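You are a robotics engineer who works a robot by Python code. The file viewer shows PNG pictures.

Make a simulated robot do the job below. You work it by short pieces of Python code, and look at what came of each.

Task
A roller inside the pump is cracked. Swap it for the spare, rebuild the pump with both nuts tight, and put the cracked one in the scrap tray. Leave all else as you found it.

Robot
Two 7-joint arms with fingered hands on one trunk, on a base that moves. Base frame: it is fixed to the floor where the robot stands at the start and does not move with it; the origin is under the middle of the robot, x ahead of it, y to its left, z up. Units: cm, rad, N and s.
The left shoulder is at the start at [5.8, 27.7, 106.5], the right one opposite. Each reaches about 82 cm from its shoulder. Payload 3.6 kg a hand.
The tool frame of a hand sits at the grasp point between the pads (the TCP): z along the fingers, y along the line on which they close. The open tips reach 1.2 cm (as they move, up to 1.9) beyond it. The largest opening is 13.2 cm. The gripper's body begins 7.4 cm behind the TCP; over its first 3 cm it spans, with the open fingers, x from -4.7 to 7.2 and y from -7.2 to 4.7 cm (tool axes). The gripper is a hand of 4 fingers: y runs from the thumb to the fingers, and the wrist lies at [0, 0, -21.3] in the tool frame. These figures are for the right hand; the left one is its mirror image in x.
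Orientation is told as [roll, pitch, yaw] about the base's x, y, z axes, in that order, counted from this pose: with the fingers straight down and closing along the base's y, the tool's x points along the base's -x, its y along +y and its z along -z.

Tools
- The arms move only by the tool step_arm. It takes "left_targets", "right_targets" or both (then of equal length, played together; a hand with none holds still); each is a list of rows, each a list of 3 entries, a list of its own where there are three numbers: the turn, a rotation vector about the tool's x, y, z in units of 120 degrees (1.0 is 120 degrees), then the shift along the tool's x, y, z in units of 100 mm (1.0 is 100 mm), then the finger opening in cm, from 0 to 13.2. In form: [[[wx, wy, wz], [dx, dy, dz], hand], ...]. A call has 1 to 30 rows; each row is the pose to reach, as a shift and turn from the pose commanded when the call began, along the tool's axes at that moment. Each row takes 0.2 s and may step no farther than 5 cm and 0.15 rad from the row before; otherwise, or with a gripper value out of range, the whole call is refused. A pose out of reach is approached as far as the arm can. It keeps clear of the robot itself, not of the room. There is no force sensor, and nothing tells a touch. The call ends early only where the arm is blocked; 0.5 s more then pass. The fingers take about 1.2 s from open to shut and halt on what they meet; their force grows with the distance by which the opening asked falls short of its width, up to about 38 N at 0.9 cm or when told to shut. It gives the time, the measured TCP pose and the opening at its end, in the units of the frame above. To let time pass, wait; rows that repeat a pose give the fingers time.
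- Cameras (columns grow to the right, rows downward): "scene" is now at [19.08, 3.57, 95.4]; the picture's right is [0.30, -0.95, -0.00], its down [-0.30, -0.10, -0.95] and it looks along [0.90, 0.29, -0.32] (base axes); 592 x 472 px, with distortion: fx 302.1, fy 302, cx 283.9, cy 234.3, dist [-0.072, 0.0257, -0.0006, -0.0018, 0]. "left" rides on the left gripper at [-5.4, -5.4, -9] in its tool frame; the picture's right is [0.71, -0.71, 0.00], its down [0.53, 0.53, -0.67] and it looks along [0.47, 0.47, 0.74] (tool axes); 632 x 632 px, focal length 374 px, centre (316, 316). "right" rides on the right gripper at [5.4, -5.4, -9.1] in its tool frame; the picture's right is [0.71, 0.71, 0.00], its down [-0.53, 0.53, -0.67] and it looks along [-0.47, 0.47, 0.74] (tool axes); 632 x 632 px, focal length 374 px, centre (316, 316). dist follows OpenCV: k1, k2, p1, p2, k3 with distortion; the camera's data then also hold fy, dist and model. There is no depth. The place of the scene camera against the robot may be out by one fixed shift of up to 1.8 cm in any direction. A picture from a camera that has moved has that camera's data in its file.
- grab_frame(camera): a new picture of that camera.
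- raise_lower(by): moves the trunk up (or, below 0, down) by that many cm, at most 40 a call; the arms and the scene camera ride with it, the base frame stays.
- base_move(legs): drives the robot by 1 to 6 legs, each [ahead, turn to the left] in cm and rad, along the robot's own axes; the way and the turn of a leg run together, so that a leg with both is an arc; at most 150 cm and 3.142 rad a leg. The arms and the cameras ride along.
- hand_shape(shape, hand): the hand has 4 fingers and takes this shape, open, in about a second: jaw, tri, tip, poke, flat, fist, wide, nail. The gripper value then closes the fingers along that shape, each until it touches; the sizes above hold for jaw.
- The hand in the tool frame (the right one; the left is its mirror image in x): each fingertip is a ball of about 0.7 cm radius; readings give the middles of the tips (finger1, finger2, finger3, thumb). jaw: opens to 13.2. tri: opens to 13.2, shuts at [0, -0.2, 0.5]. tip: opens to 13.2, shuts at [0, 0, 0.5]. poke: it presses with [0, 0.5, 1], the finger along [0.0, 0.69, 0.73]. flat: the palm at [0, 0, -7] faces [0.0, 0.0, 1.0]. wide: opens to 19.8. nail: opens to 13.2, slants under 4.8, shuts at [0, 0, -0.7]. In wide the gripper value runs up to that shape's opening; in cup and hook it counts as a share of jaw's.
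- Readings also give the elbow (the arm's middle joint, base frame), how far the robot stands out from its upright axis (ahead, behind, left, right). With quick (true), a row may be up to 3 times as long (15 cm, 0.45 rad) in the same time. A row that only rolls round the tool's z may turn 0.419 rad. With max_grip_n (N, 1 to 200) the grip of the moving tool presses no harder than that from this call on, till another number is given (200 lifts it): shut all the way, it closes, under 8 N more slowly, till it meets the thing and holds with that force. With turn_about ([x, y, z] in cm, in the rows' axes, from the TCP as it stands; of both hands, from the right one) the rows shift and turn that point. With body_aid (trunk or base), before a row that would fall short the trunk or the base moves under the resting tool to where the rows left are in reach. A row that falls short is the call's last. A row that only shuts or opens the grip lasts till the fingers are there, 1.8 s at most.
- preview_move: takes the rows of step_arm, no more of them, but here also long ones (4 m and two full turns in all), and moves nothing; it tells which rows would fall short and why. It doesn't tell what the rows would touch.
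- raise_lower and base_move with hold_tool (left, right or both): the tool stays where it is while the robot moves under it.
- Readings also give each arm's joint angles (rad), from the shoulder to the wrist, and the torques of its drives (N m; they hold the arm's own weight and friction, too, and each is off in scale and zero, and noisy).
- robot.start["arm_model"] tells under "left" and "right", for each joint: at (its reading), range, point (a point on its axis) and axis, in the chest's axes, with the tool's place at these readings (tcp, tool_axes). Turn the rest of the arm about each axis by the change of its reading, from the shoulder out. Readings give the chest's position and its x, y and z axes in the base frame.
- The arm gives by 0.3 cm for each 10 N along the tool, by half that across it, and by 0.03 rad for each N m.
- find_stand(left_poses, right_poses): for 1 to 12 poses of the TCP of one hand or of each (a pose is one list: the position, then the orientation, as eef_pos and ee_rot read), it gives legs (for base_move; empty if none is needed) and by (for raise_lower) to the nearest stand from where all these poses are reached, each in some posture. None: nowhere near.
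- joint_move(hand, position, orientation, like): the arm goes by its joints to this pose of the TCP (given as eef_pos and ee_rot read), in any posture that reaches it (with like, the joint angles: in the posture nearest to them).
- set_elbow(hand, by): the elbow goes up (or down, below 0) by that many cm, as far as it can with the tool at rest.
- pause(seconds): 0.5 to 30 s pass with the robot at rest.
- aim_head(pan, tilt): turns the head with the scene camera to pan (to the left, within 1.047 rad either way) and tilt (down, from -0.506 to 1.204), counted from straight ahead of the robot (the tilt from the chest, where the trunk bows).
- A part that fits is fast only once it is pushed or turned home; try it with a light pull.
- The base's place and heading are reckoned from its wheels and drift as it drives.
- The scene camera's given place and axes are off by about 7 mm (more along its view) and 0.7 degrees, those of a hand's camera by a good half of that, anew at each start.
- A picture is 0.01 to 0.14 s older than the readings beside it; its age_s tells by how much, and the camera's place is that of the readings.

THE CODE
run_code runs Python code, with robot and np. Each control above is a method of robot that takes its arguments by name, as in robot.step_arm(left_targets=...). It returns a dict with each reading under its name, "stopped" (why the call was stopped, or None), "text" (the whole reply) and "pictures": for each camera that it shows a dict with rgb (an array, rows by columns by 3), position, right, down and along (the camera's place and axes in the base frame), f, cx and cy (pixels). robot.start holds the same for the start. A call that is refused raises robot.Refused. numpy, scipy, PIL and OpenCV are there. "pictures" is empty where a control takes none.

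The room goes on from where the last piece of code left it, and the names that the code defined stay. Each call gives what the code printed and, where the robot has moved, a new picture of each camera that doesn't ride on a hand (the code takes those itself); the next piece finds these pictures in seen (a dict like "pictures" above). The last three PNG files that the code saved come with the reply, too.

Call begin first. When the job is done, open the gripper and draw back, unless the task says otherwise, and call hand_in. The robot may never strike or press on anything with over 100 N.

Request:
begin()

```text
The code runs in /workdir/runs/start0.
time: 0.0
left_eef_pos: [31.1, 33.67, 108.48]
left_ee_rot: [0.0, 0.0, 0.001]
left_width: 13.2
left_shape: jaw
left_fingertips: [[-7.26, 0.13, 0.5], [-0.02, 7.32, 0.52], [7.24, -0.03, 0.55], [0.06, -7.33, 0.48]]
left_joint angles: [1.536, 1.58, -0.649, 2.1, -0.932, 2.011, -0.475]
left_joint torques: [7.15, 2.98, 4.06, -2.22, 0.04, 0.03, -0.03]
left_elbow: [17.64, 54.88, 116.1]
right_eef_pos: [35.19, -4.79, 104.48]
right_ee_rot: [0.0, 0.001, -0.001]
right_width: 13.18
right_shape: jaw
right_fingertips: [[7.16, -0.03, 0.54], [-0.02, 7.15, 0.5], [-7.22, 0.03, 0.55], [-0.01, -7.33, 0.48]]
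right_joint angles: [1.77, 0.571, -0.84, 1.81, 1.887, -1.969, 0.145]
right_joint torques: [12.56, 4.17, 4.95, -1.34, 0.05, 0.02, -0.01]
right_elbow: [36.28, -30.96, 114.06]
trunk travel left (down, up): [-32.5, 35.1]
robot x, y, heading: [-0.33, 0.27, 0.002]
stands out: [43.1, 25.0, 61.8, 37.3]
chest position: [1.75, -0.01, 104.76]
chest axes: [[0.9969, -0.0001, -0.0787], [0.0001, 1.0, 0.0], [0.0787, 0.0, 0.9969]]
head pan, tilt: [0.307, 0.325]
at 0 s; pictures: scene
```

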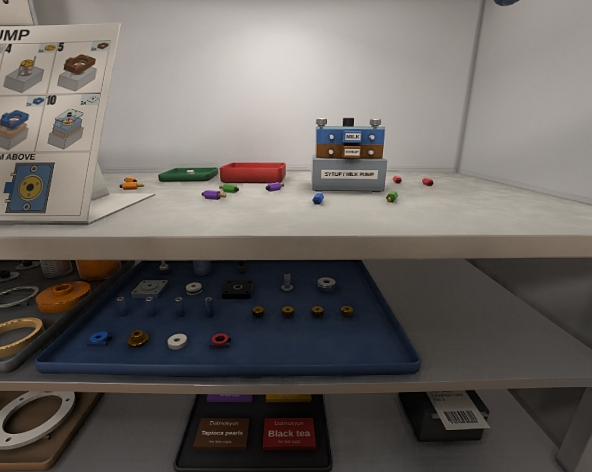

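```python
import numpy as np, cv2, json
from PIL import Image
print(robot.start.keys())
print(robot.start['text'])
print(robot.start['arm_model'])
def save(pic, name, scale=1):
    im = Image.fromarray(pic['rgb'])
    if scale!=1: im = im.resize((int(im.width*scale), int(im.height*scale)), Image.LANCZOS)
    im.save(name)
r = robot.aim_head(pan=0.8, tilt=0.1)
print(r['text'])
p = robot.grab_frame(camera='scene')
print(p['text'], p['pictures']['scene'].keys())
save(p['pictures']['scene'],'a.png',2)
p = robot.grab_frame(camera='left')
save(p['pictures']['left'],'l.png')
p = robot.grab_frame(camera='right')
save(p['pictures']['right'],'r.png')
```

```text
dict_keys(['stopped', 'text', 'time', 'left_eef_pos', 'left_ee_rot', 'left_width', 'left_shape', 'left_fingertips', 'left_joint angles', 'left_joint torques', 'left_elbow', 'right_eef_pos', 'right_ee_rot', 'right_width', 'right_shape', 'right_fingertips', 'right_joint angles', 'right_joint torques', 'right_elbow', 'trunk travel left (down, up)', 'robot x, y, heading', 'stands out', 'chest position', 'chest axes', 'head pan, tilt', 'pictures', 'arm_model'])
time: 0.0
left_eef_pos: [31.1, 33.67, 108.48]
left_ee_rot: [0.0, 0.0, 0.001]
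left_width: 13.2
left_shape: jaw
left_fingertips: [[-7.26, 0.13, 0.5], [-0.02, 7.32, 0.52], [7.24, -0.03, 0.55], [0.06, -7.33, 0.48]]
left_joint angles: [1.536, 1.58, -0.649, 2.1, -0.932, 2.011, -0.475]
left_joint torques: [7.15, 2.98, 4.06, -2.22, 0.04, 0.03, -0.03]
left_elbow: [17.64, 54.88, 116.1]
right_eef_pos: [35.19, -4.79, 104.48]
right_ee_rot: [0.0, 0.001, -0.001]
right_width: 13.18
right_shape: jaw
right_fingertips: [[7.16, -0.03, 0.54], [-0.02, 7.15, 0.5], [-7.22, 0.03, 0.55], [-0.01, -7.33, 0.48]]
right_joint angles: [1.77, 0.571, -0.84, 1.81, 1.887, -1.969, 0.145]
right_joint torques: [12.56, 4.17, 4.95, -1.34, 0.05, 0.02, -0.01]
right_elbow: [36.28, -30.96, 114.06]
trunk travel left (down, up): [-32.5, 35.1]
robot x, y, heading: [-0.33, 0.27, 0.002]
stands out: [43.1, 25.0, 61.8, 37.3]
chest position: [1.75, -0.01, 104.76]
chest axes: [[0.9969, -0.0001, -0.0787], [0.0001, 1.0, 0.0], [0.0787, 0.0, 0.9969]]
head pan, tilt: [0.307, 0.325]
{'left': {'at': [1.53589, 1.57865, -0.64926, 2.09928, -0.9327, 2.01132, -0.47403], 'range': [[-1.15192, 2.96706], [-0.40143, 2.56563], [-2.56563, 2.56563], [0.03491, 2.51327], [-2.86234, 2.86234], [-2.00713, 2.00713], [-3.00197, 3.00197]], 'point': [[1.9, 21.45, 0.15], [3.91, 27.68, 2.0], [6.6, 36.27, 4.56], [14.64, 55.17, 12.55], [19.75, 49.48, 18.48], [27.15, 33.73, 27.45], [27.59, 33.73, 21.97]], 'axis': [[0.0003, -0.9553, -0.2956], [0.0341, -0.2954, 0.9548], [-0.2875, -0.9178, -0.2737], [0.7418, -0.0326, -0.6698], [-0.3783, 0.8044, -0.4581], [0.8867, 0.457, 0.0704], [-0.0793, 0.0004, 0.9969]], 'slides': [False, False, False, False, False, False, False], 'tcp': [28.84, 33.72, 6.23], 'tool_axes': [[-0.9969, -0.0007, -0.0793], [-0.0006, 1.0, -0.0004], [0.0793, -0.0004, -0.9969]]}, 'right': {'at': [1.76994, 0.57107, -0.84038,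 1.8106, 1.8874, -1.96821, 0.14416], 'range': [[-1.15192, 2.96706], [-0.40143, 2.56563], [-2.56563, 2.56563], [0.03491, 2.51327], [-2.86234, 2.86234], [-2.00713, 2.00713], [-3.00197, 3.00197]], 'point': [[1.9, -21.46, 0.14], [3.87, -27.55, 2.45], [12.71, -29.42, 4.9], [33.51, -31.18, 11.93], [34.73, -22.72, 16.45], [31.54, -4.85, 23.8], [31.97, -4.85, 18.32]], 'axis': [[-0.0002, -0.9554, 0.2955], [0.1986, -0.2896, -0.9363], [0.9442, -0.1996, 0.262], [-0.3232, -0.4088, 0.8535], [-0.1629, 0.9124, 0.3754], [0.9865, 0.1441, 0.0779], [0.0787, 0.0001, -0.9969]], 'slides': [False, False, False, False, False, False, False], 'tcp': [33.21, -4.85, 2.58], 'tool_axes': [[-0.9969, -0.0004, -0.0787], [-0.0004, 1.0, 0.0], [0.0787, 0.0001, -0.9969]]}}
time: 1.3
left_eef_pos: [31.03, 33.57, 108.4]
left_ee_rot: [0.0, 0.002, 0.001]
left_width: 13.2
left_shape: jaw
left_fingertips: [[-7.26, 0.13, 0.5], [-0.02, 7.32, 0.52], [7.24, -0.03, 0.55], [0.06, -7.33, 0.48]]
left_joint angles: [1.534, 1.578, -0.649, 2.101, -0.934, 2.009, -0.473]
left_joint torques: [7.16, 2.99, 4.05, -2.2, 0.02, 0.02, -0.02]
left_elbow: [17.64, 54.88, 116.1]
right_eef_pos: [35.08, -4.83, 104.46]
right_ee_rot: [0.0, 0.003, -0.001]
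right_width: 13.18
right_shape: jaw
right_fingertips: [[7.16, -0.03, 0.54], [-0.02, 7.15, 0.5], [-7.22, 0.03, 0.55], [-0.01, -7.33, 0.48]]
right_joint angles: [1.768, 0.572, -0.841, 1.812, 1.887, -1.967, 0.145]
right_joint torques: [12.25, 4.17, 5.4, -1.32, 0.0, -0.03, -0.02]
right_elbow: [36.28, -30.96, 114.06]
trunk travel left (down, up): [-32.5, 35.1]
robot x, y, heading: [-0.33, 0.27, 0.002]
stands out: [43.1, 25.0, 61.8, 37.3]
chest position: [1.75, -0.01, 104.76]
chest axes: [[0.9969, -0.0001, -0.0787], [0.0001, 1.0, 0.0], [0.0787, 0.0, 0.9969]]
head pan, tilt: [0.798, 0.101]
taken dict_keys(['position', 'right', 'down', 'along', 'f', 'cx', 'cy', 'fy', 'dist', 'model', 'age_s', 'rgb'])
at 1 s; pictures: scene, a.png, l.png, r.png
```

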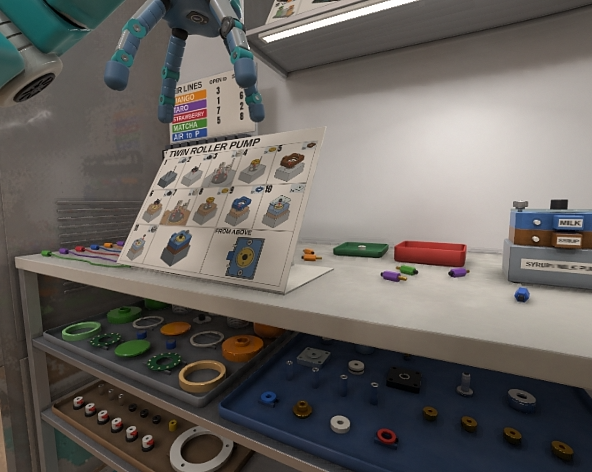

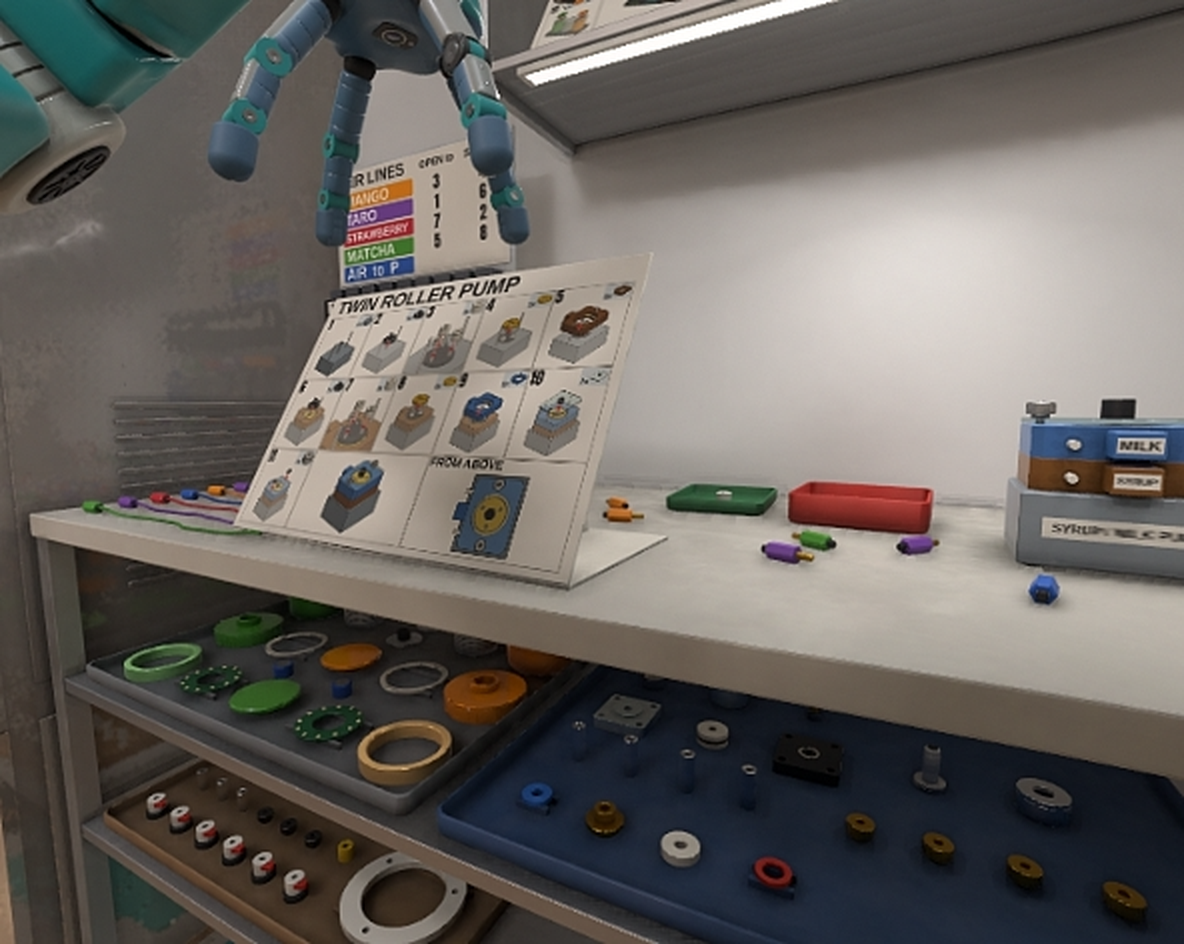

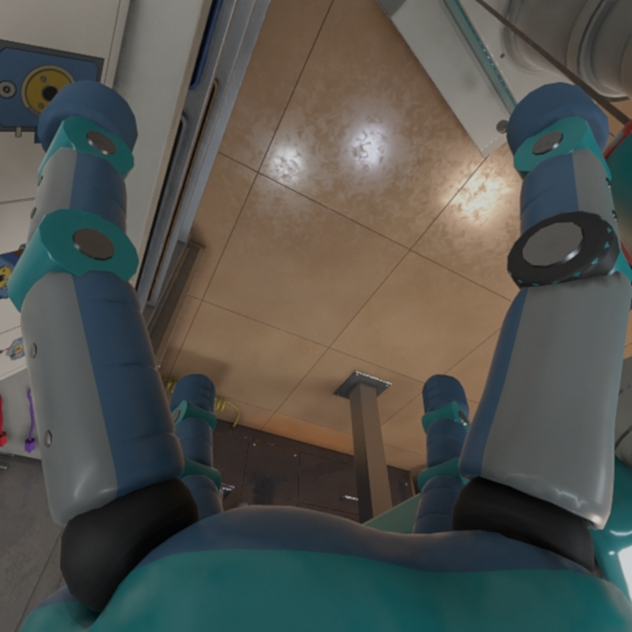

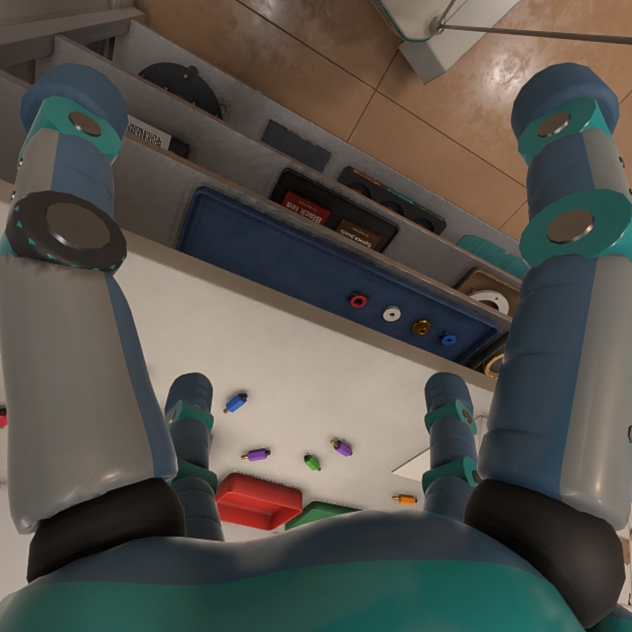

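```python
from scipy.spatial.transform import Rotation as Rot
R0 = np.diag([-1.,1,-1])
def rpy2R(rpy): return Rot.from_euler('xyz', rpy).as_matrix() @ R0
def R2rpy(R): return Rot.from_matrix(R @ R0.T).as_euler('xyz')
def ray(pic, u, v):
    fy = pic.get('fy', pic['f'])
    if pic.get('dist') is not None:
        K = np.array([[pic['f'],0,pic['cx']],[0,fy,pic['cy']],[0,0,1.]])
        xy = cv2.undistortPoints(np.array([[[u,v]]],float), K, np.array(pic['dist'],float))[0,0]
    else:
        xy = [(u-pic['cx'])/pic['f'], (v-pic['cy'])/fy]
    d = np.array(pic['right'])*xy[0]+np.array(pic['down'])*xy[1]+np.array(pic['along'])
    return np.array(pic['position'],float), d/np.linalg.norm(d)
def onz(pic,u,v,z):
    o,d = ray(pic,u,v); return o+d*(z-o[2])/d[2]
def tri(*obs):
    A=np.zeros((3,3)); b=np.zeros(3); rs=[]
    for pic,u,v in obs:
        o,d=ray(pic,u,v); M=np.eye(3)-np.outer(d,d); A+=M; b+=M@o; rs.append((o,M))
    p=np.linalg.solve(A,b)
    return p,[round(float(np.linalg.norm(M@(p-o))),2) for o,M in rs]
def proj(pic,P):
    P=np.atleast_2d(np.array(P,float))-np.array(pic['position'])
    c=np.stack([P@np.array(pic['right']),P@np.array(pic['down']),P@np.array(pic['along'])],1)
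    fy = pic.get('fy', pic['f'])
    K = np.array([[pic['f'],0,pic['cx']],[0,fy,pic['cy']],[0,0,1.]])
    d = np.array(pic['dist'],float) if pic.get('dist') is not None else np.zeros(5)
    return cv2.projectPoints(c,np.zeros(3),np.zeros(3),K,d)[0][:,0]
def grab(c): return robot.grab_frame(camera=c)['pictures'][c]
def crop(pic,box,name,scale=4):
    im=Image.fromarray(pic['rgb']).crop(box); im=im.resize((int(im.width*scale),int(im.height*scale)),Image.BICUBIC); im.save(name)
np.set_printoptions(precision=2,suppress=True)
s0=robot.start['pictures']['scene']
s1=seen['scene']
r0=grab('right'); l0=grab('left')
for k in ('position','right','down','along','f','cx','cy'): print(k, r0[k], l0[k], s1[k])
print(r0.keys())
print('blue', tri((s0,318,199),(r0,236,403)))
print('purple', tri((s0,211,195),(r0,342,448)))
print('green', tri((s0,230,188),(r0,312,462)))
print('purple2', tri((s0,275,187),(r0,257,455)))
```

```text
position [ 29.67 -10.22 113.43] [ 36.36  28.38 117.54] [16.08  8.45 98.04]
right [-0.71  0.71  0.  ] [-0.71 -0.71  0.  ] [ 0.72 -0.7  -0.  ]
down [0.53 0.53 0.67] [-0.53  0.53  0.67] [-0.07 -0.07 -0.99]
along [ 0.47  0.47 -0.74] [-0.47  0.47 -0.74] [ 0.7   0.71 -0.1 ]
f 374.4 374.4 302.1
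cx 316.0 316.0 283.9
cy 316.0 316.0 234.3
dict_keys(['position', 'right', 'down', 'along', 'f', 'cx', 'cy', 'age_s', 'rgb'])
blue (array([66.3 , 12.16, 84.88]), [0.73, 0.73])
purple (array([64.09, 30.41, 84.91]), [0.64, 0.64])
green (array([70.09, 29.88, 85.15]), [0.61, 0.61])
purple2 (array([74.88, 22.58, 84.93]), [0.61, 0.61])
at 1 s; pictures: none, as the robot has not moved
```

```python
Z=84.1
for n,(u,v) in dict(e1=(0,237),e2=(591,236),pumpL=(313,191),pumpR=(386,192),redL=(221,183),redR=(285,183),grL=(160,182),grR=(213,182),b1=(92,222),b2=(156,194),back1=(200,167),back2=(450,172)).items():
    print(n,onz(s0,u,v,Z))
for n,(u,v) in dict(e1=(16,257),e2=(591,358),boardL=(118,262),boardR=(286,293),boardBack=(333,269)).items():
    print(n,onz(s1,u,v,Z))
crop(s0,(280,100,440,220),'a.png',7)
r=robot.aim_head(pan=-0.5,tilt=0.2); save(grab('scene'),'b.png',1)
r=robot.aim_head(pan=0.3,tilt=-0.3); save(grab('scene'),'c.png',1)
r=robot.aim_head(pan=0.3,tilt=0.9)
```

```text
e1 [39.87 45.47 84.1 ]
e2 [ 61.59 -22.07  84.1 ]
pumpL [79.28 16.39 84.1 ]
pumpR [83.05  1.99 84.1 ]
redL [82.98 39.51 84.1 ]
redR [87.41 24.94 84.1 ]
grL [80.34 55.03 84.1 ]
grR [83.82 42.17 84.1 ]
b1 [48.13 40.28 84.1 ]
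b2 [67.19 45.31 84.1 ]
back1 [113.1   64.43  84.1 ]
back2 [126.85 -18.34  84.1 ]
e1 [ 18.41 113.04  84.1 ]
e2 [53.49  6.54 84.1 ]
boardL [36.71 86.78 84.1 ]
boardR [48.39 41.06 84.1 ]
boardBack [67.72 46.31 84.1 ]
at 6 s; pictures: scene, a.png, b.png, c.png
```

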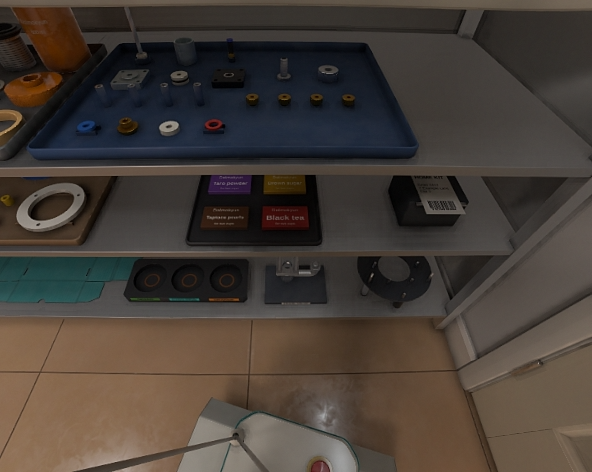

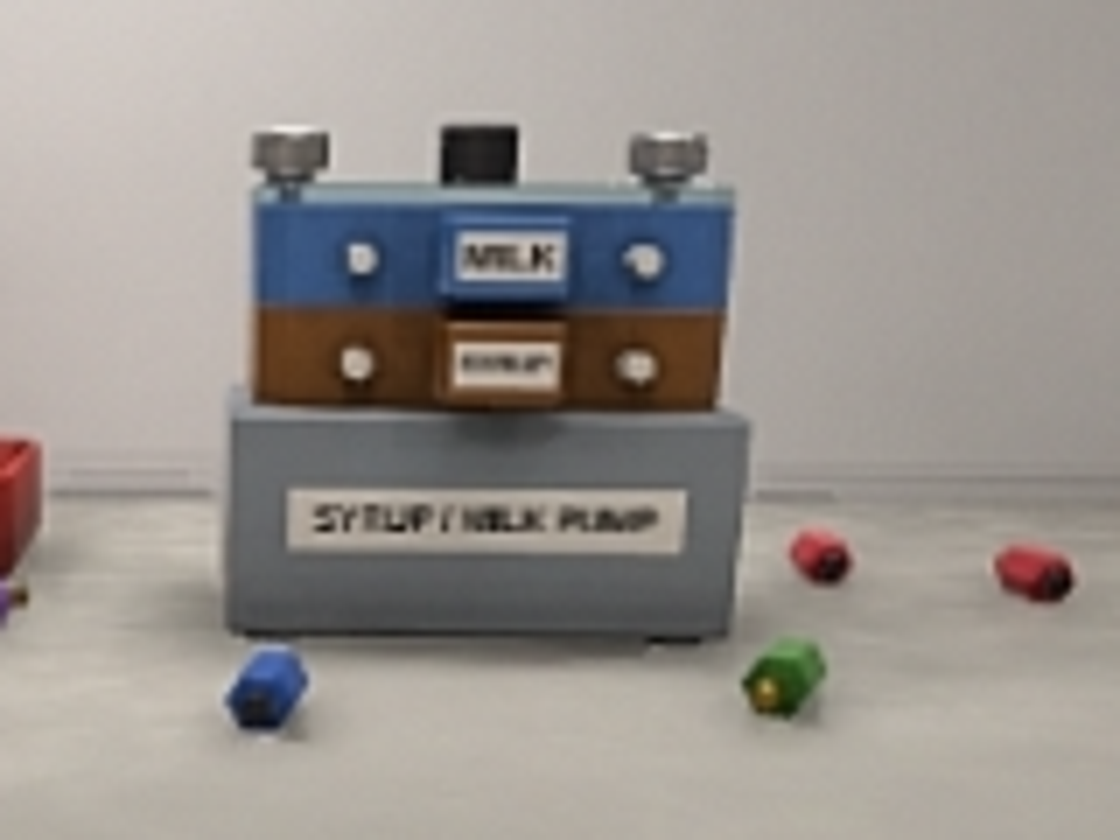

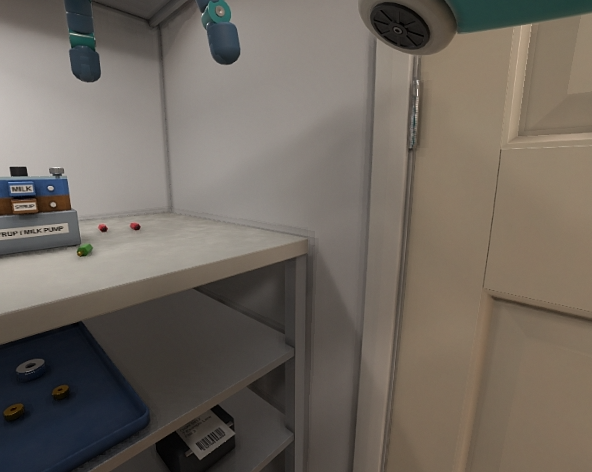

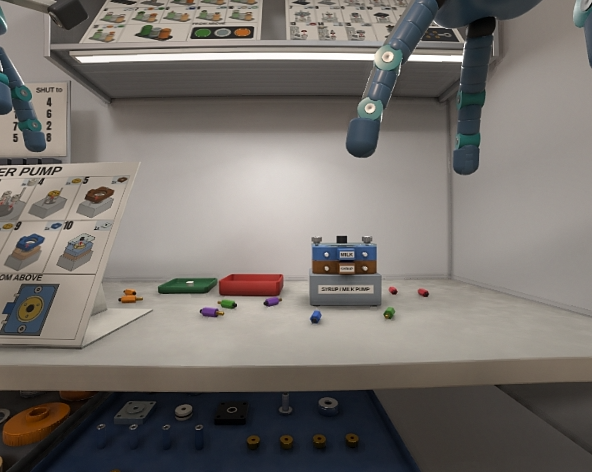

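```python
S={'last':r}
def upd(r):
    if 'left_eef_pos' in r: S['last']=r
    if r.get('stopped'): print('STOPPED:',r['stopped'])
    return r
def pose(h):
    r=S['last']; return np.array(r[h+'_eef_pos'],float), rpy2R(r[h+'_ee_rot'])
def st(h=None):
    r=S['last']
    for k in (['left','right'] if h is None else [h]):
        print(k,'pos',r[k+'_eef_pos'],'rot',r[k+'_ee_rot'],'w',r[k+'_width'],r[k+'_shape'],'q',r[k+'_joint angles'],'elb',r[k+'_elbow'])
    print('t',r['time'],'base',r['robot x, y, heading'],'chest',r['chest position'],'trunk',r['trunk travel left (down, up)'])
G={'left':13.2,'right':13.2}
def mkrows(h,p,R,w=None,step=4.0,rstep=0.13):
    p0,Ra=pose(h)
    if p is None: p=p0
    if R is None: R=Ra
    dp=Ra.T@(np.array(p,float)-p0); rv=Rot.from_matrix(Ra.T@R).as_rotvec()
    n=int(max(1,np.ceil(np.linalg.norm(dp)/step),np.ceil(np.linalg.norm(rv)/rstep)))
    w=G[h] if w is None else w
    return [[list(rv*(i/n)/np.radians(120)),list(dp*(i/n)/10),w] for i in range(1,n+1)]
def prev(h,p,R):
    rows=mkrows(h,p,R,step=10,rstep=0.3)
    r=robot.preview_move(**{h+'_targets':rows}); print(r['text'][:600]); return r
def go(h,p=None,R=None,w=None,step=4.0,rstep=0.13,**kw):
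    if w is not None: G[h]=w
    if p is None: p=pose(h)[0]
    if R is None: R=pose(h)[1]
    while True:
        rows=mkrows(h,p,R,None,step,rstep)
        r=upd(robot.step_arm(**{h+'_targets':rows[:30]},**kw))
        if len(rows)<=30 or r.get('stopped'): break
    pe,Re=pose(h); e=np.linalg.norm(pe-p); er=np.linalg.norm(Rot.from_matrix(Re.T@R).as_rotvec())
    if e>0.5 or er>0.03: print('go: off by',pe-p,round(er,3))
    return r
CAMP={'left':np.array([-5.4,-5.4,-9.]),'right':np.array([5.4,-5.4,-9.1])}
def camaxes(h):
    pic={'left':l0,'right':r0}[h]; Rr=rpy2R([0,0.002,0.001] if h=='left' else [0,0.003,-0.001])
    return Rr.T@np.array([pic['right'],pic['down'],pic['along']]).T
CAMR={h:camaxes(h) for h in ('left','right')}
print(CAMR)
s2=grab('scene')
robot.aim_head(pan=0.3,tilt=-0.3); s3=grab('scene')
robot.aim_head(pan=0.8,tilt=0.1)
print('board top right',tri((s3,141,162),(s1,327,127),(s0,122,22)))
upd(robot.pause(seconds=0.5)); st()
for u,v in [(45,45),(500,50),(110,98),(450,98)]:
    o,d=ray(s3,u,v); print(o,d)
```

```text
{'left': array([[ 0.71,  0.53,  0.47],
       [-0.71,  0.53,  0.47],
       [-0.  , -0.67,  0.74]]), 'right': array([[ 0.71, -0.52, -0.47],
       [ 0.71,  0.53,  0.47],
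       [ 0.  , -0.67,  0.74]])}
board top right (array([ 63.97,  45.28, 112.77]), [0.22, 0.15, 0.19])
left pos [31.02, 33.59, 108.42] rot [0.0, 0.002, 0.001] w 13.2 jaw q [1.534, 1.58, -0.649, 2.1, -0.932, 2.011, -0.475] elb [17.64, 54.88, 116.1]
right pos [35.07, -4.81, 104.48] rot [0.0, 0.003, -0.001] w 13.18 jaw q [1.768, 0.571, -0.841, 1.812, 1.887, -1.967, 0.145] elb [36.28, -30.96, 114.06]
t 9.8 base [-0.33, 0.27, 0.002] chest [1.75, -0.01, 104.76] trunk [-32.5, 35.1]
[18.93  3.44 99.21] [0.49 0.75 0.45]
[18.93  3.44 99.21] [ 0.84 -0.3   0.45]
[18.93  3.44 99.21] [0.62 0.69 0.37]
[18.93  3.44 99.21] [ 0.91 -0.2   0.37]
at 10 s; pictures: scene
```

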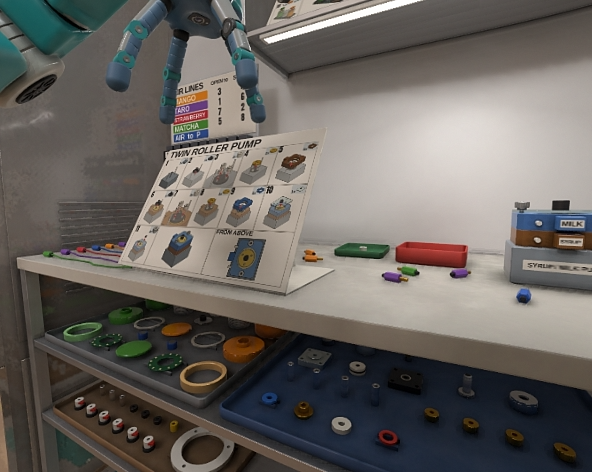

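```python
def campose(h,cpos,along,down):
    a=np.array(along,float); a/=np.linalg.norm(a)
    d=np.array(down,float); d-=a*(a@d); d/=np.linalg.norm(d)
    Rc=np.stack([np.cross(d,a),d,a],1)
    U_,_,V_=np.linalg.svd(Rc@CAMR[h].T); R=U_@V_
    return np.array(cpos,float)-R@CAMP[h],R
B0=np.array([48.4,41.1,84.1]); Bl=np.array([-11.7,45.7,0]); Bl/=np.linalg.norm(Bl); Bu=np.array([15.6,4.2,28.7]); Bu/=np.linalg.norm(Bu); Bn=np.cross(Bu,Bl); print(Bn)
tgt=B0+Bl*10+Bu*20
p,R=campose('left',tgt+Bn*24,-Bn,Bu)
print(p,R2rpy(R)); prev('left',p,R)
```

```text
[-0.84 -0.22  0.49]
[ 44.95  50.65 107.23] [ 0.24  0.22 -2.08]
left hand would fall short: row 8 (row 8: joint 7 at its end (1 is at the shoulder); short by 2.5 cm and 0.244 rad; another posture of the arm reaches the last pose; with body_aid the robot looks for a place from which the rows are in reach)
left fingertips at the last pose, as now bent (base frame): [[41.6, 44.6, 105.4], [51.1, 47.0, 108.7], [48.5, 57.0, 108.7], [39.0, 54.6, 105.3]]
at 10 s; pictures: scene
```

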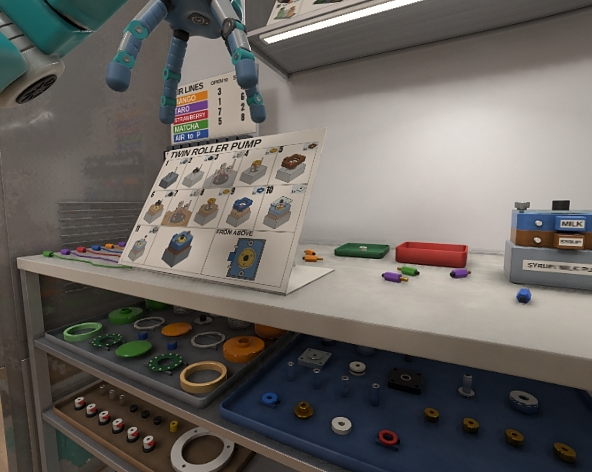

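```python
def dist_board(P): return (np.array(P)-B0)@Bn
for ang in (-0.5,0.5):
    dn=Rot.from_rotvec(Bn*ang).apply(Bu)
    p,R=campose('left',tgt+Bn*24,-Bn,dn)
    print(ang,p,R2rpy(R),dist_board(p)); prev('left',p,R)
```

```text
-0.5 [ 44.92  50.8  107.26] [-0.13  0.48 -2.46] 12.200307532151108
left hand would fall short: row 8, 9 (row 8: joint 7 at its end (1 is at the shoulder); short by 1.5 cm and 0.157 rad; another posture of the arm reaches the last pose; with body_aid the robot looks for a place from which the rows are in reach)
left fingertips at the last pose, as now bent (base frame): [[40.0, 47.0, 103.7], [49.9, 45.8, 106.2], [50.0, 55.2, 110.5], [40.1, 56.4, 108.0]]
0.5 [ 45.01  50.5  107.28] [ 0.49 -0.13 -1.81] 12.200307532151125
left hand would fall short: row 7 (row 7: joint 7 at its end (1 is at the shoulder); short by 1.2 cm and 0.105 rad; another posture of the arm reaches the last pose; with body_aid the robot looks for a place from which the rows are in reach)
left fingertips at the last pose, as now bent (base frame): [[43.4, 43.5, 108.1], [51.5, 49.4, 110.6], [46.9, 57.5, 106.2], [38.8, 51.6, 103.7]]
at 10 s; pictures: scene
```

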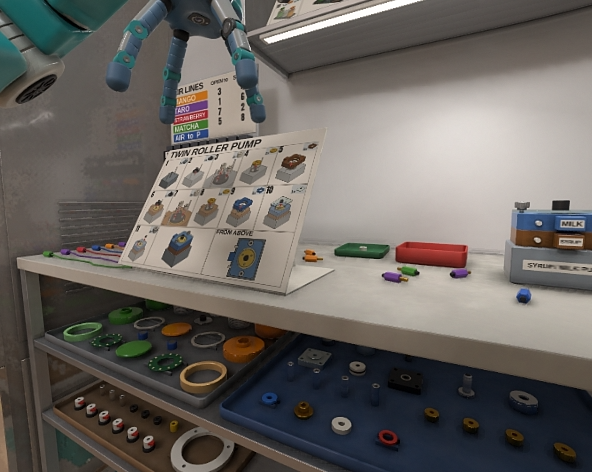

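```python
for ang,yw in ((1.0,0),(1.57,0),(0.5,0.35),(0,0.45),(1.0,0.3)):
    n=Rot.from_rotvec([0,0,yw]).apply(Bn)
    dn=Rot.from_rotvec(n*ang).apply(Bu)
    p,R=campose('left',tgt+n*24,-n,dn)
    print(ang,yw,p,R2rpy(R),dist_board(p)); prev('left',p,R)
```

```text
1.0 0 [ 45.09  50.41 107.37] [ 0.67 -0.53 -1.62] 12.200307532151115
every row is in reach
left fingertips at the last pose, as now bent (base frame): [[45.0, 44.0, 111.0], [51.2, 52.3, 111.2], [45.7, 56.6, 103.6], [39.5, 48.3, 103.4]]
1.57 0 [ 45.18  50.39 107.53] [ 0.81 -1.02 -1.44] 12.200307532151118
every row is in reach
left fingertips at the last pose, as now bent (base frame): [[46.0, 46.5, 113.8], [49.9, 55.4, 110.4], [45.1, 54.1, 101.4], [41.2, 45.2, 104.8]]
0.5 0.35 [ 46.57  47.15 107.25] [ 0.42 -0.   -1.54] 11.594920194272255
every row is in reach
left fingertips at the last pose, as now bent (base frame): [[46.9, 40.0, 107.1], [53.4, 47.5, 110.1], [46.5, 54.6, 107.1], [40.1, 47.1, 104.1]]
0 0.45 [ 47.11  46.42 107.24] [ 0.1   0.35 -1.77] 11.284064492611074
every row is in reach
left fingertips at the last pose, as now bent (base frame): [[45.8, 40.0, 104.5], [54.2, 45.0, 107.7], [48.5, 53.4, 109.6], [40.1, 48.4, 106.4]]
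1.0 0.3 [ 46.38  47.51 107.34] [ 0.62 -0.41 -1.37] 11.717586433882147
every row is in reach
left fingertips at the last pose, as now bent (base frame): [[48.0, 41.0, 110.2], [52.1, 50.4, 111.2], [45.4, 54.1, 104.3], [41.2, 44.7, 103.3]]
at 10 s; pictures: scene
```

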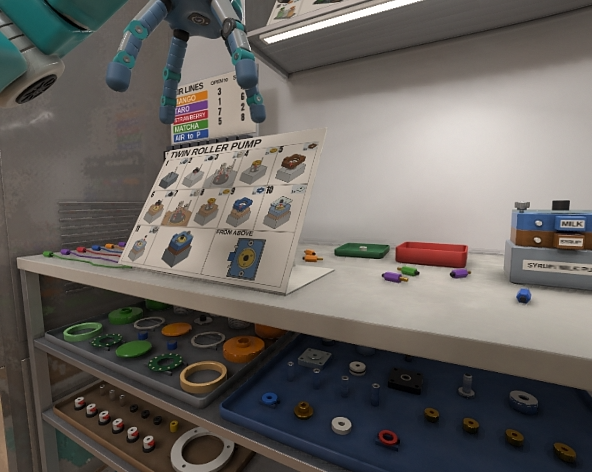

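```python
def rectify(pic,O,ex,ey,xr,yr,ppc,name=None):
    xs=np.arange(xr[0],xr[1],(1 if xr[1]>xr[0] else -1)/ppc); ys=np.arange(yr[0],yr[1],(1 if yr[1]>yr[0] else -1)/ppc)
    X,Y=np.meshgrid(xs,ys); P=np.array(O)+X.reshape(-1,1)*ex+Y.reshape(-1,1)*ey
    Q=P-np.array(pic['position'])
    c=np.stack([Q@np.array(pic['right']),Q@np.array(pic['down']),Q@np.array(pic['along'])],1)
    x=c[:,0]/c[:,2]; y=c[:,1]/c[:,2]
    if pic.get('dist') is not None:
        k1,k2,p1,p2,k3=pic['dist']; r2=x*x+y*y; k=1+k1*r2+k2*r2*r2
        x,y=x*k+2*p1*x*y+p2*(r2+2*x*x), y*k+p1*(r2+2*y*y)+2*p2*x*y
    u=(x*pic['f']+pic['cx']).reshape(X.shape).astype(np.float32); v=(y*pic.get('fy',pic['f'])+pic['cy']).reshape(X.shape).astype(np.float32)
    im=cv2.remap(pic['rgb'],u,v,cv2.INTER_CUBIC)
    if name: Image.fromarray(im).save(name)
    return im
def lookboard(l,u,d,ang=1.0):
    t=B0+Bl*l+Bu*u
    dn=Rot.from_rotvec(Bn*ang).apply(Bu)
    p,R=campose('left',t+Bn*d,-Bn,dn)
    go('left',p,R); return grab('left')
b1=lookboard(14,20,28); st('left')
save(b1,'a.png'); rectify(b1,B0,Bl,Bu,(40,-2),(35,-1),30,'b.png');
```

```text
left pos [40.88, 53.54, 109.42] rot [0.671, -0.531, -1.621] w 13.2 jaw q [2.524, 2.182, -2.03, 1.651, -0.976, 1.337, -3.007] elb [2.27, 58.11, 111.15]
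t 14.2 base [-0.33, 0.27, 0.002] chest [1.69, -0.11, 105.04] trunk [-32.5, 35.1]
at 14 s; pictures: scene, a.png, b.png
```

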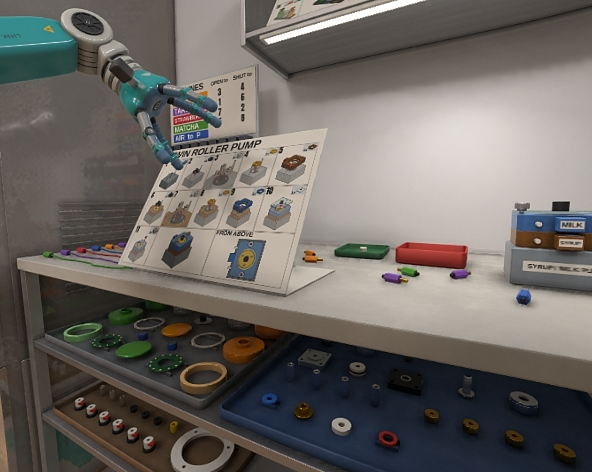

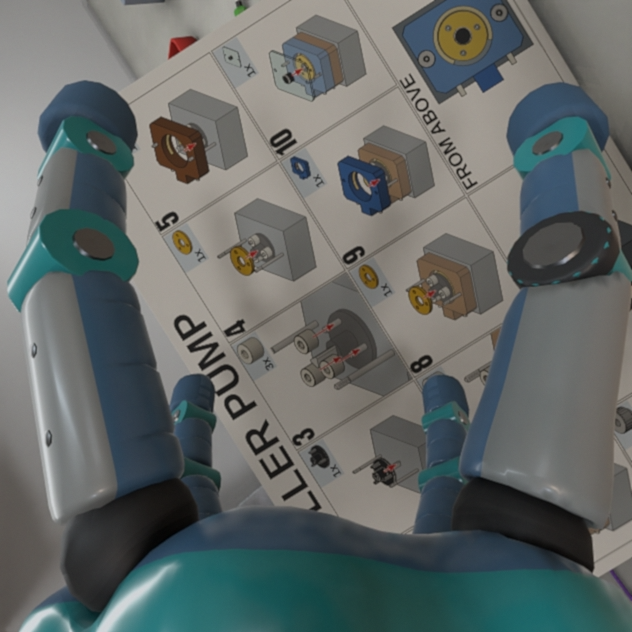

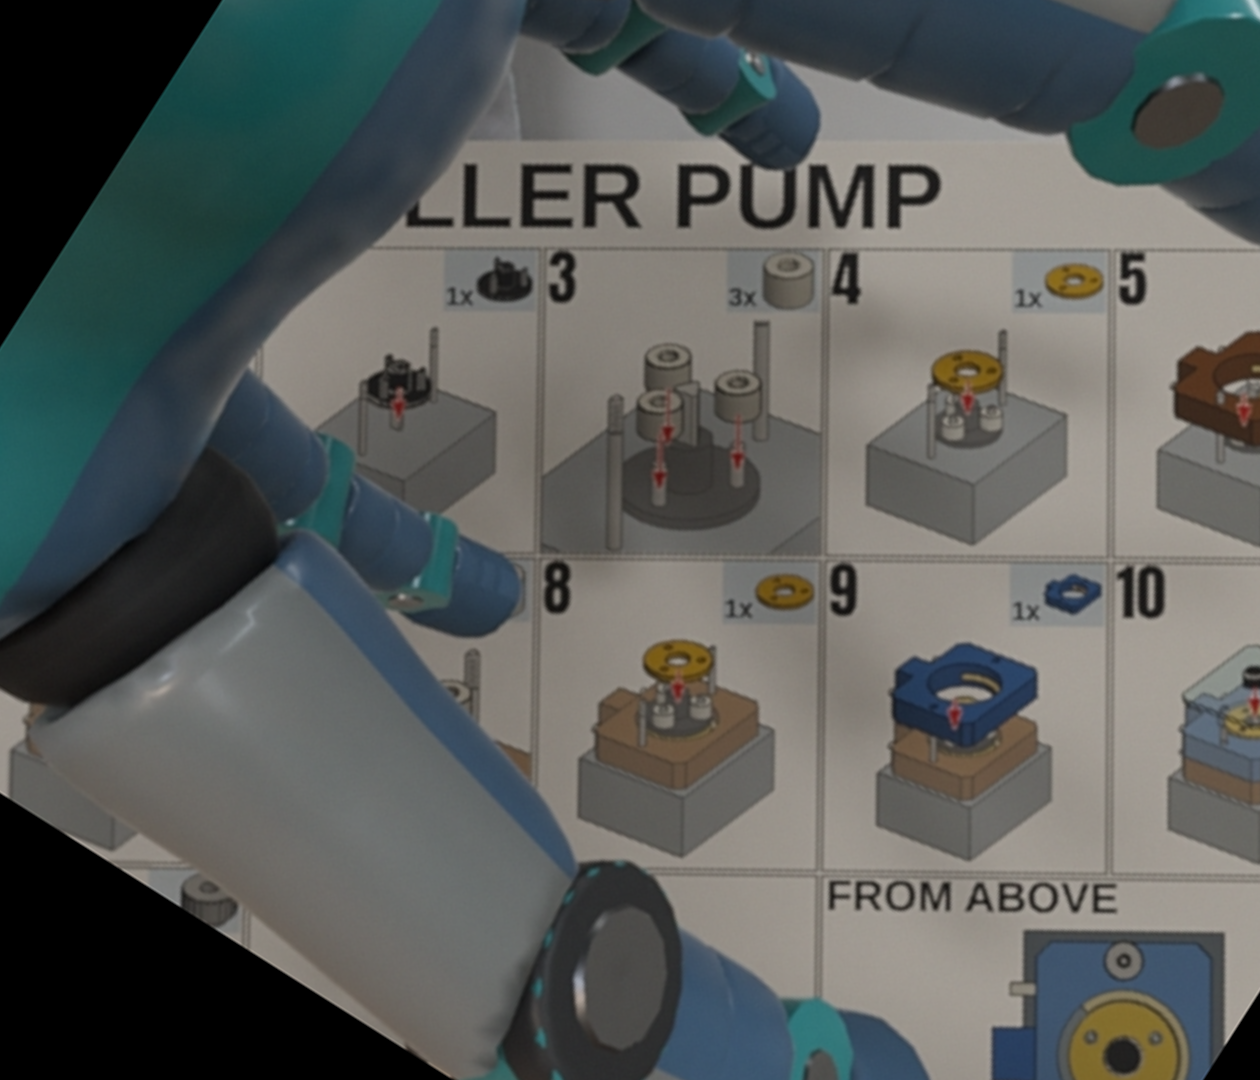

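```python
s4=seen['scene']
crop(s4,(110,110,350,310),'a.png',5)
crop(b1,(100,0,600,500),'b.png',2.4)
```

```text
at 14 s; pictures: a.png, b.png
```

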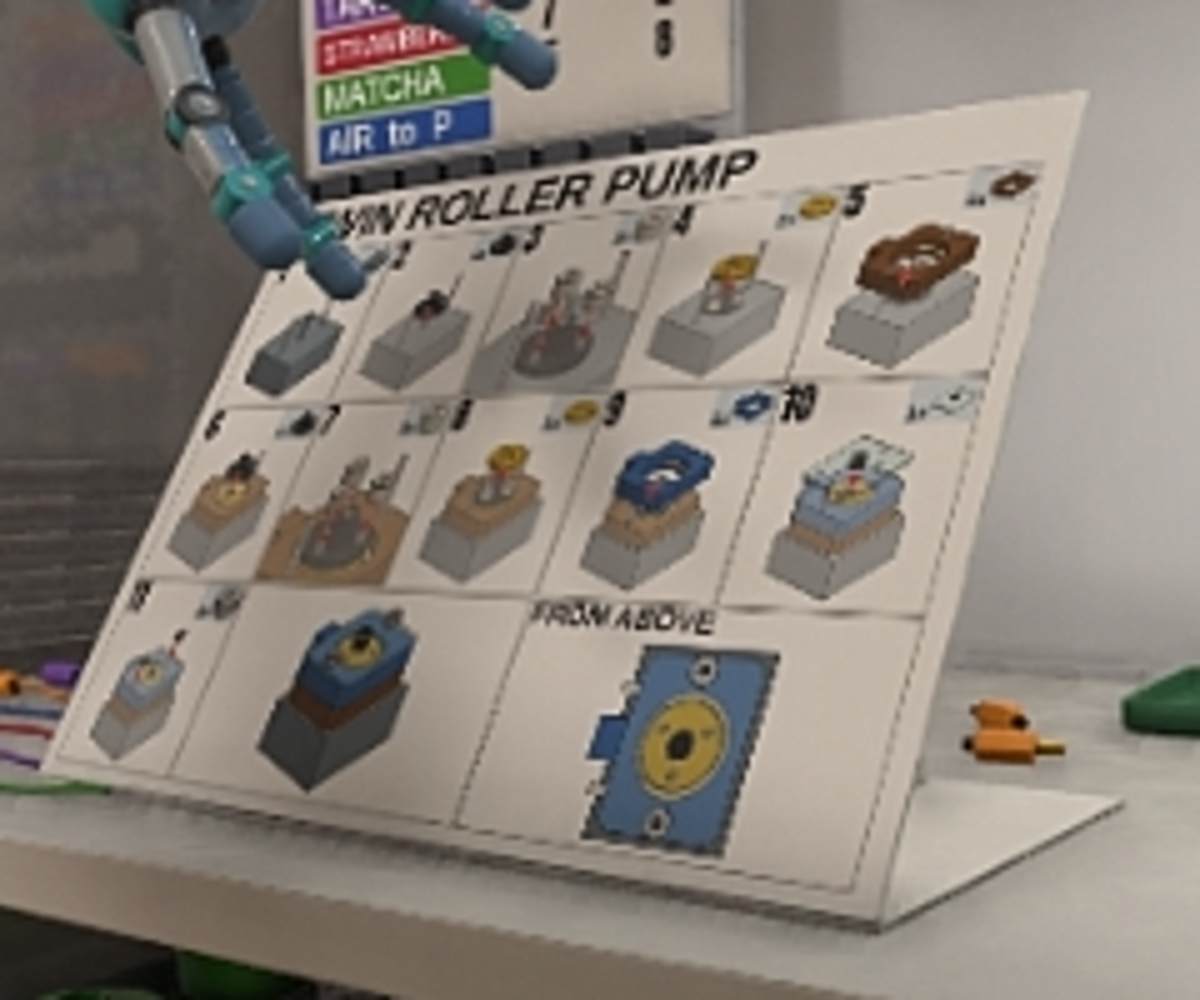

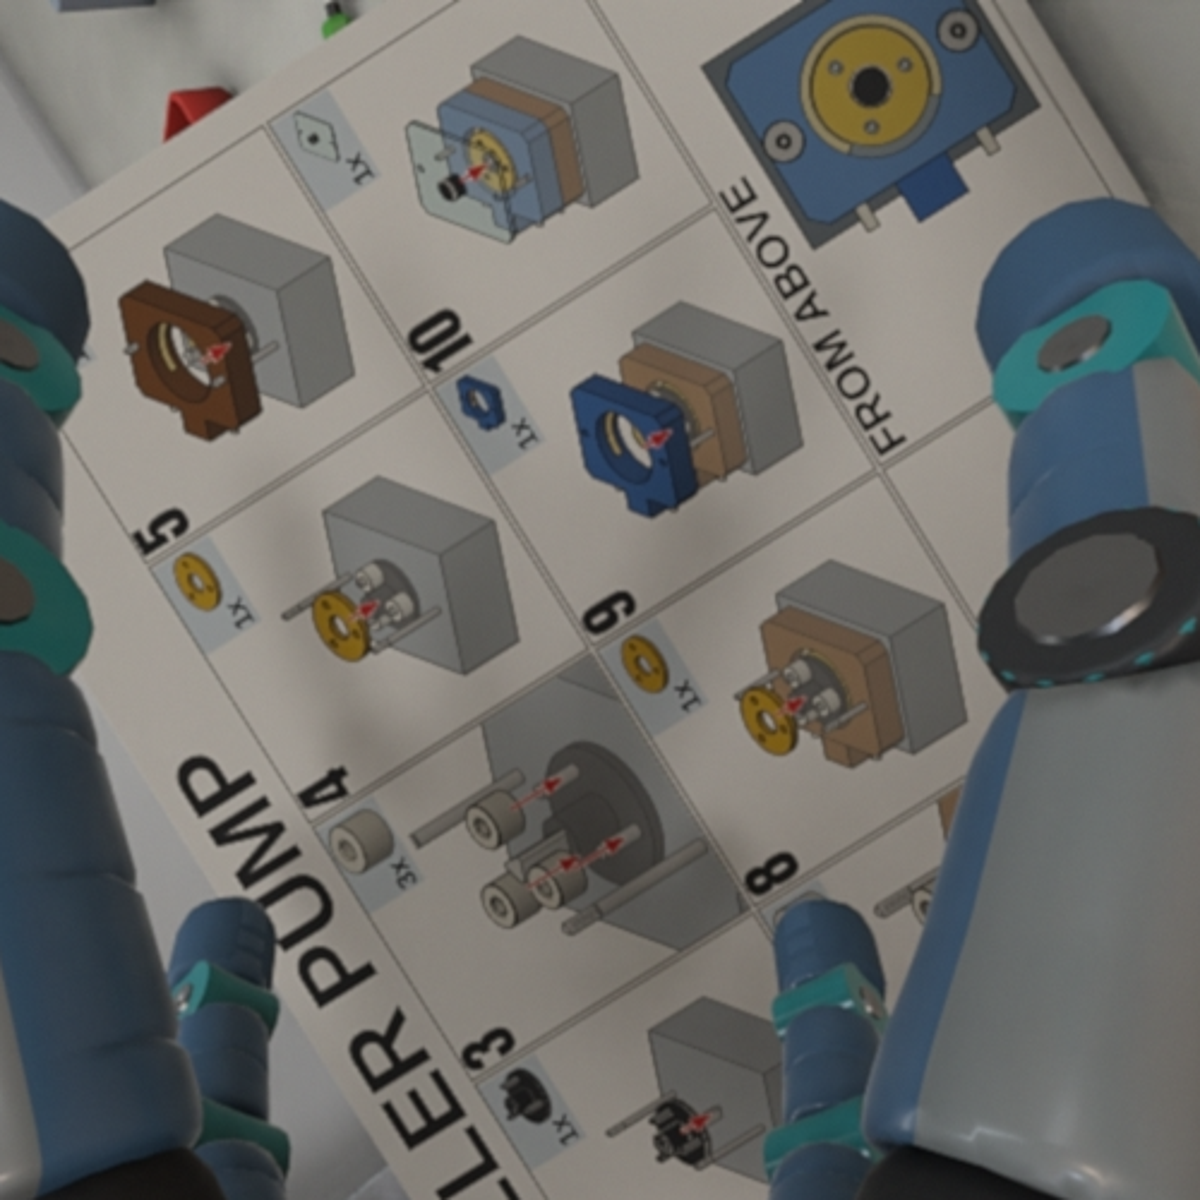

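```python
def A(x,y): return (110+x/5-0.5,110+y/5-0.5)
def Bc(x,y): return (100+x/2.4-0.5,y/2.4-0.5)
pts=[((679,747),(871,87)),((780,381),(428,383)),((536,596),(882,467)),((841,184),(150,565)),((603,392),(592,645)),((521,226),(475,1078))]
PP=[]
for a,b in pts:
    p,e=tri((s4,*A(*a)),(b1,*Bc(*b))); PP.append(p); print(p,e)
PP=np.array(PP); c=PP.mean(0); n=np.linalg.svd(PP-c)[2][2]; print(c,n,(PP-c)@n)
```

```text
[44.   45.32 90.04] [0.38, 0.38]
[ 49.86  47.34 101.66] [0.43, 0.43]
[44.27 53.74 94.19] [0.4, 0.4]
[ 53.52  48.41 108.8 ] [0.34, 0.34]
[ 47.93  54.69 101.58] [0.6, 0.6]
[ 49.37  62.52 108.71] [0.65, 0.65]
[ 48.16  52.   100.83] [-0.86 -0.24  0.46] [ 0.14  0.03 -0.15 -0.06 -0.09  0.13]
at 14 s; pictures: none, as the robot has not moved
```

```python
def onplane(pic,u,v,c,n):
    o,d=ray(pic,u,v); return o+d*((c-o)@n)/(d@n)
br=onplane(s4,*A(880,925),c,n); bl=onplane(s4,*A(42,768),c,n); tr=onplane(s4,*A(1087,91),c,n)
print(br,bl,tr)
B0=br; Bn=n; Bl=np.cross(Bn,[0,0,1]); Bl/=np.linalg.norm(Bl); Bu=np.cross(Bl,Bn); print(Bl,Bu)
b2=lookboard(6,20,22); rectify(b2,B0,Bl,Bu,(17,-1),(27,8),60,'a.png')
b3=lookboard(22,19,22); rectify(b3,B0,Bl,Bu,(32,14),(27,8),60,'b.png')
b4=lookboard(10,7,22); rectify(b4,B0,Bl,Bu,(20,-1),(14,-1),60,'c.png')
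st('left')
```

```text
[44.2  37.14 85.93] [33.62 76.02 86.15] [ 56.85  40.19 110.89]
[-0.27  0.96  0.  ] [0.45 0.12 0.89]
go: off by [-0.18 -0.71  0.25] 0.004
left pos [36.11, 44.94, 96.65] rot [0.705, -0.517, -1.621] w 13.2 jaw q [2.299, 2.482, -2.096, 2.238, -1.203, 0.974, -2.864] elb [-5.52, 56.43, 105.29]
t 18.9 base [-0.33, 0.27, 0.002] chest [1.72, 0.05, 104.59] trunk [-32.5, 35.1]
at 19 s; pictures: scene, a.png, b.png, c.png
```

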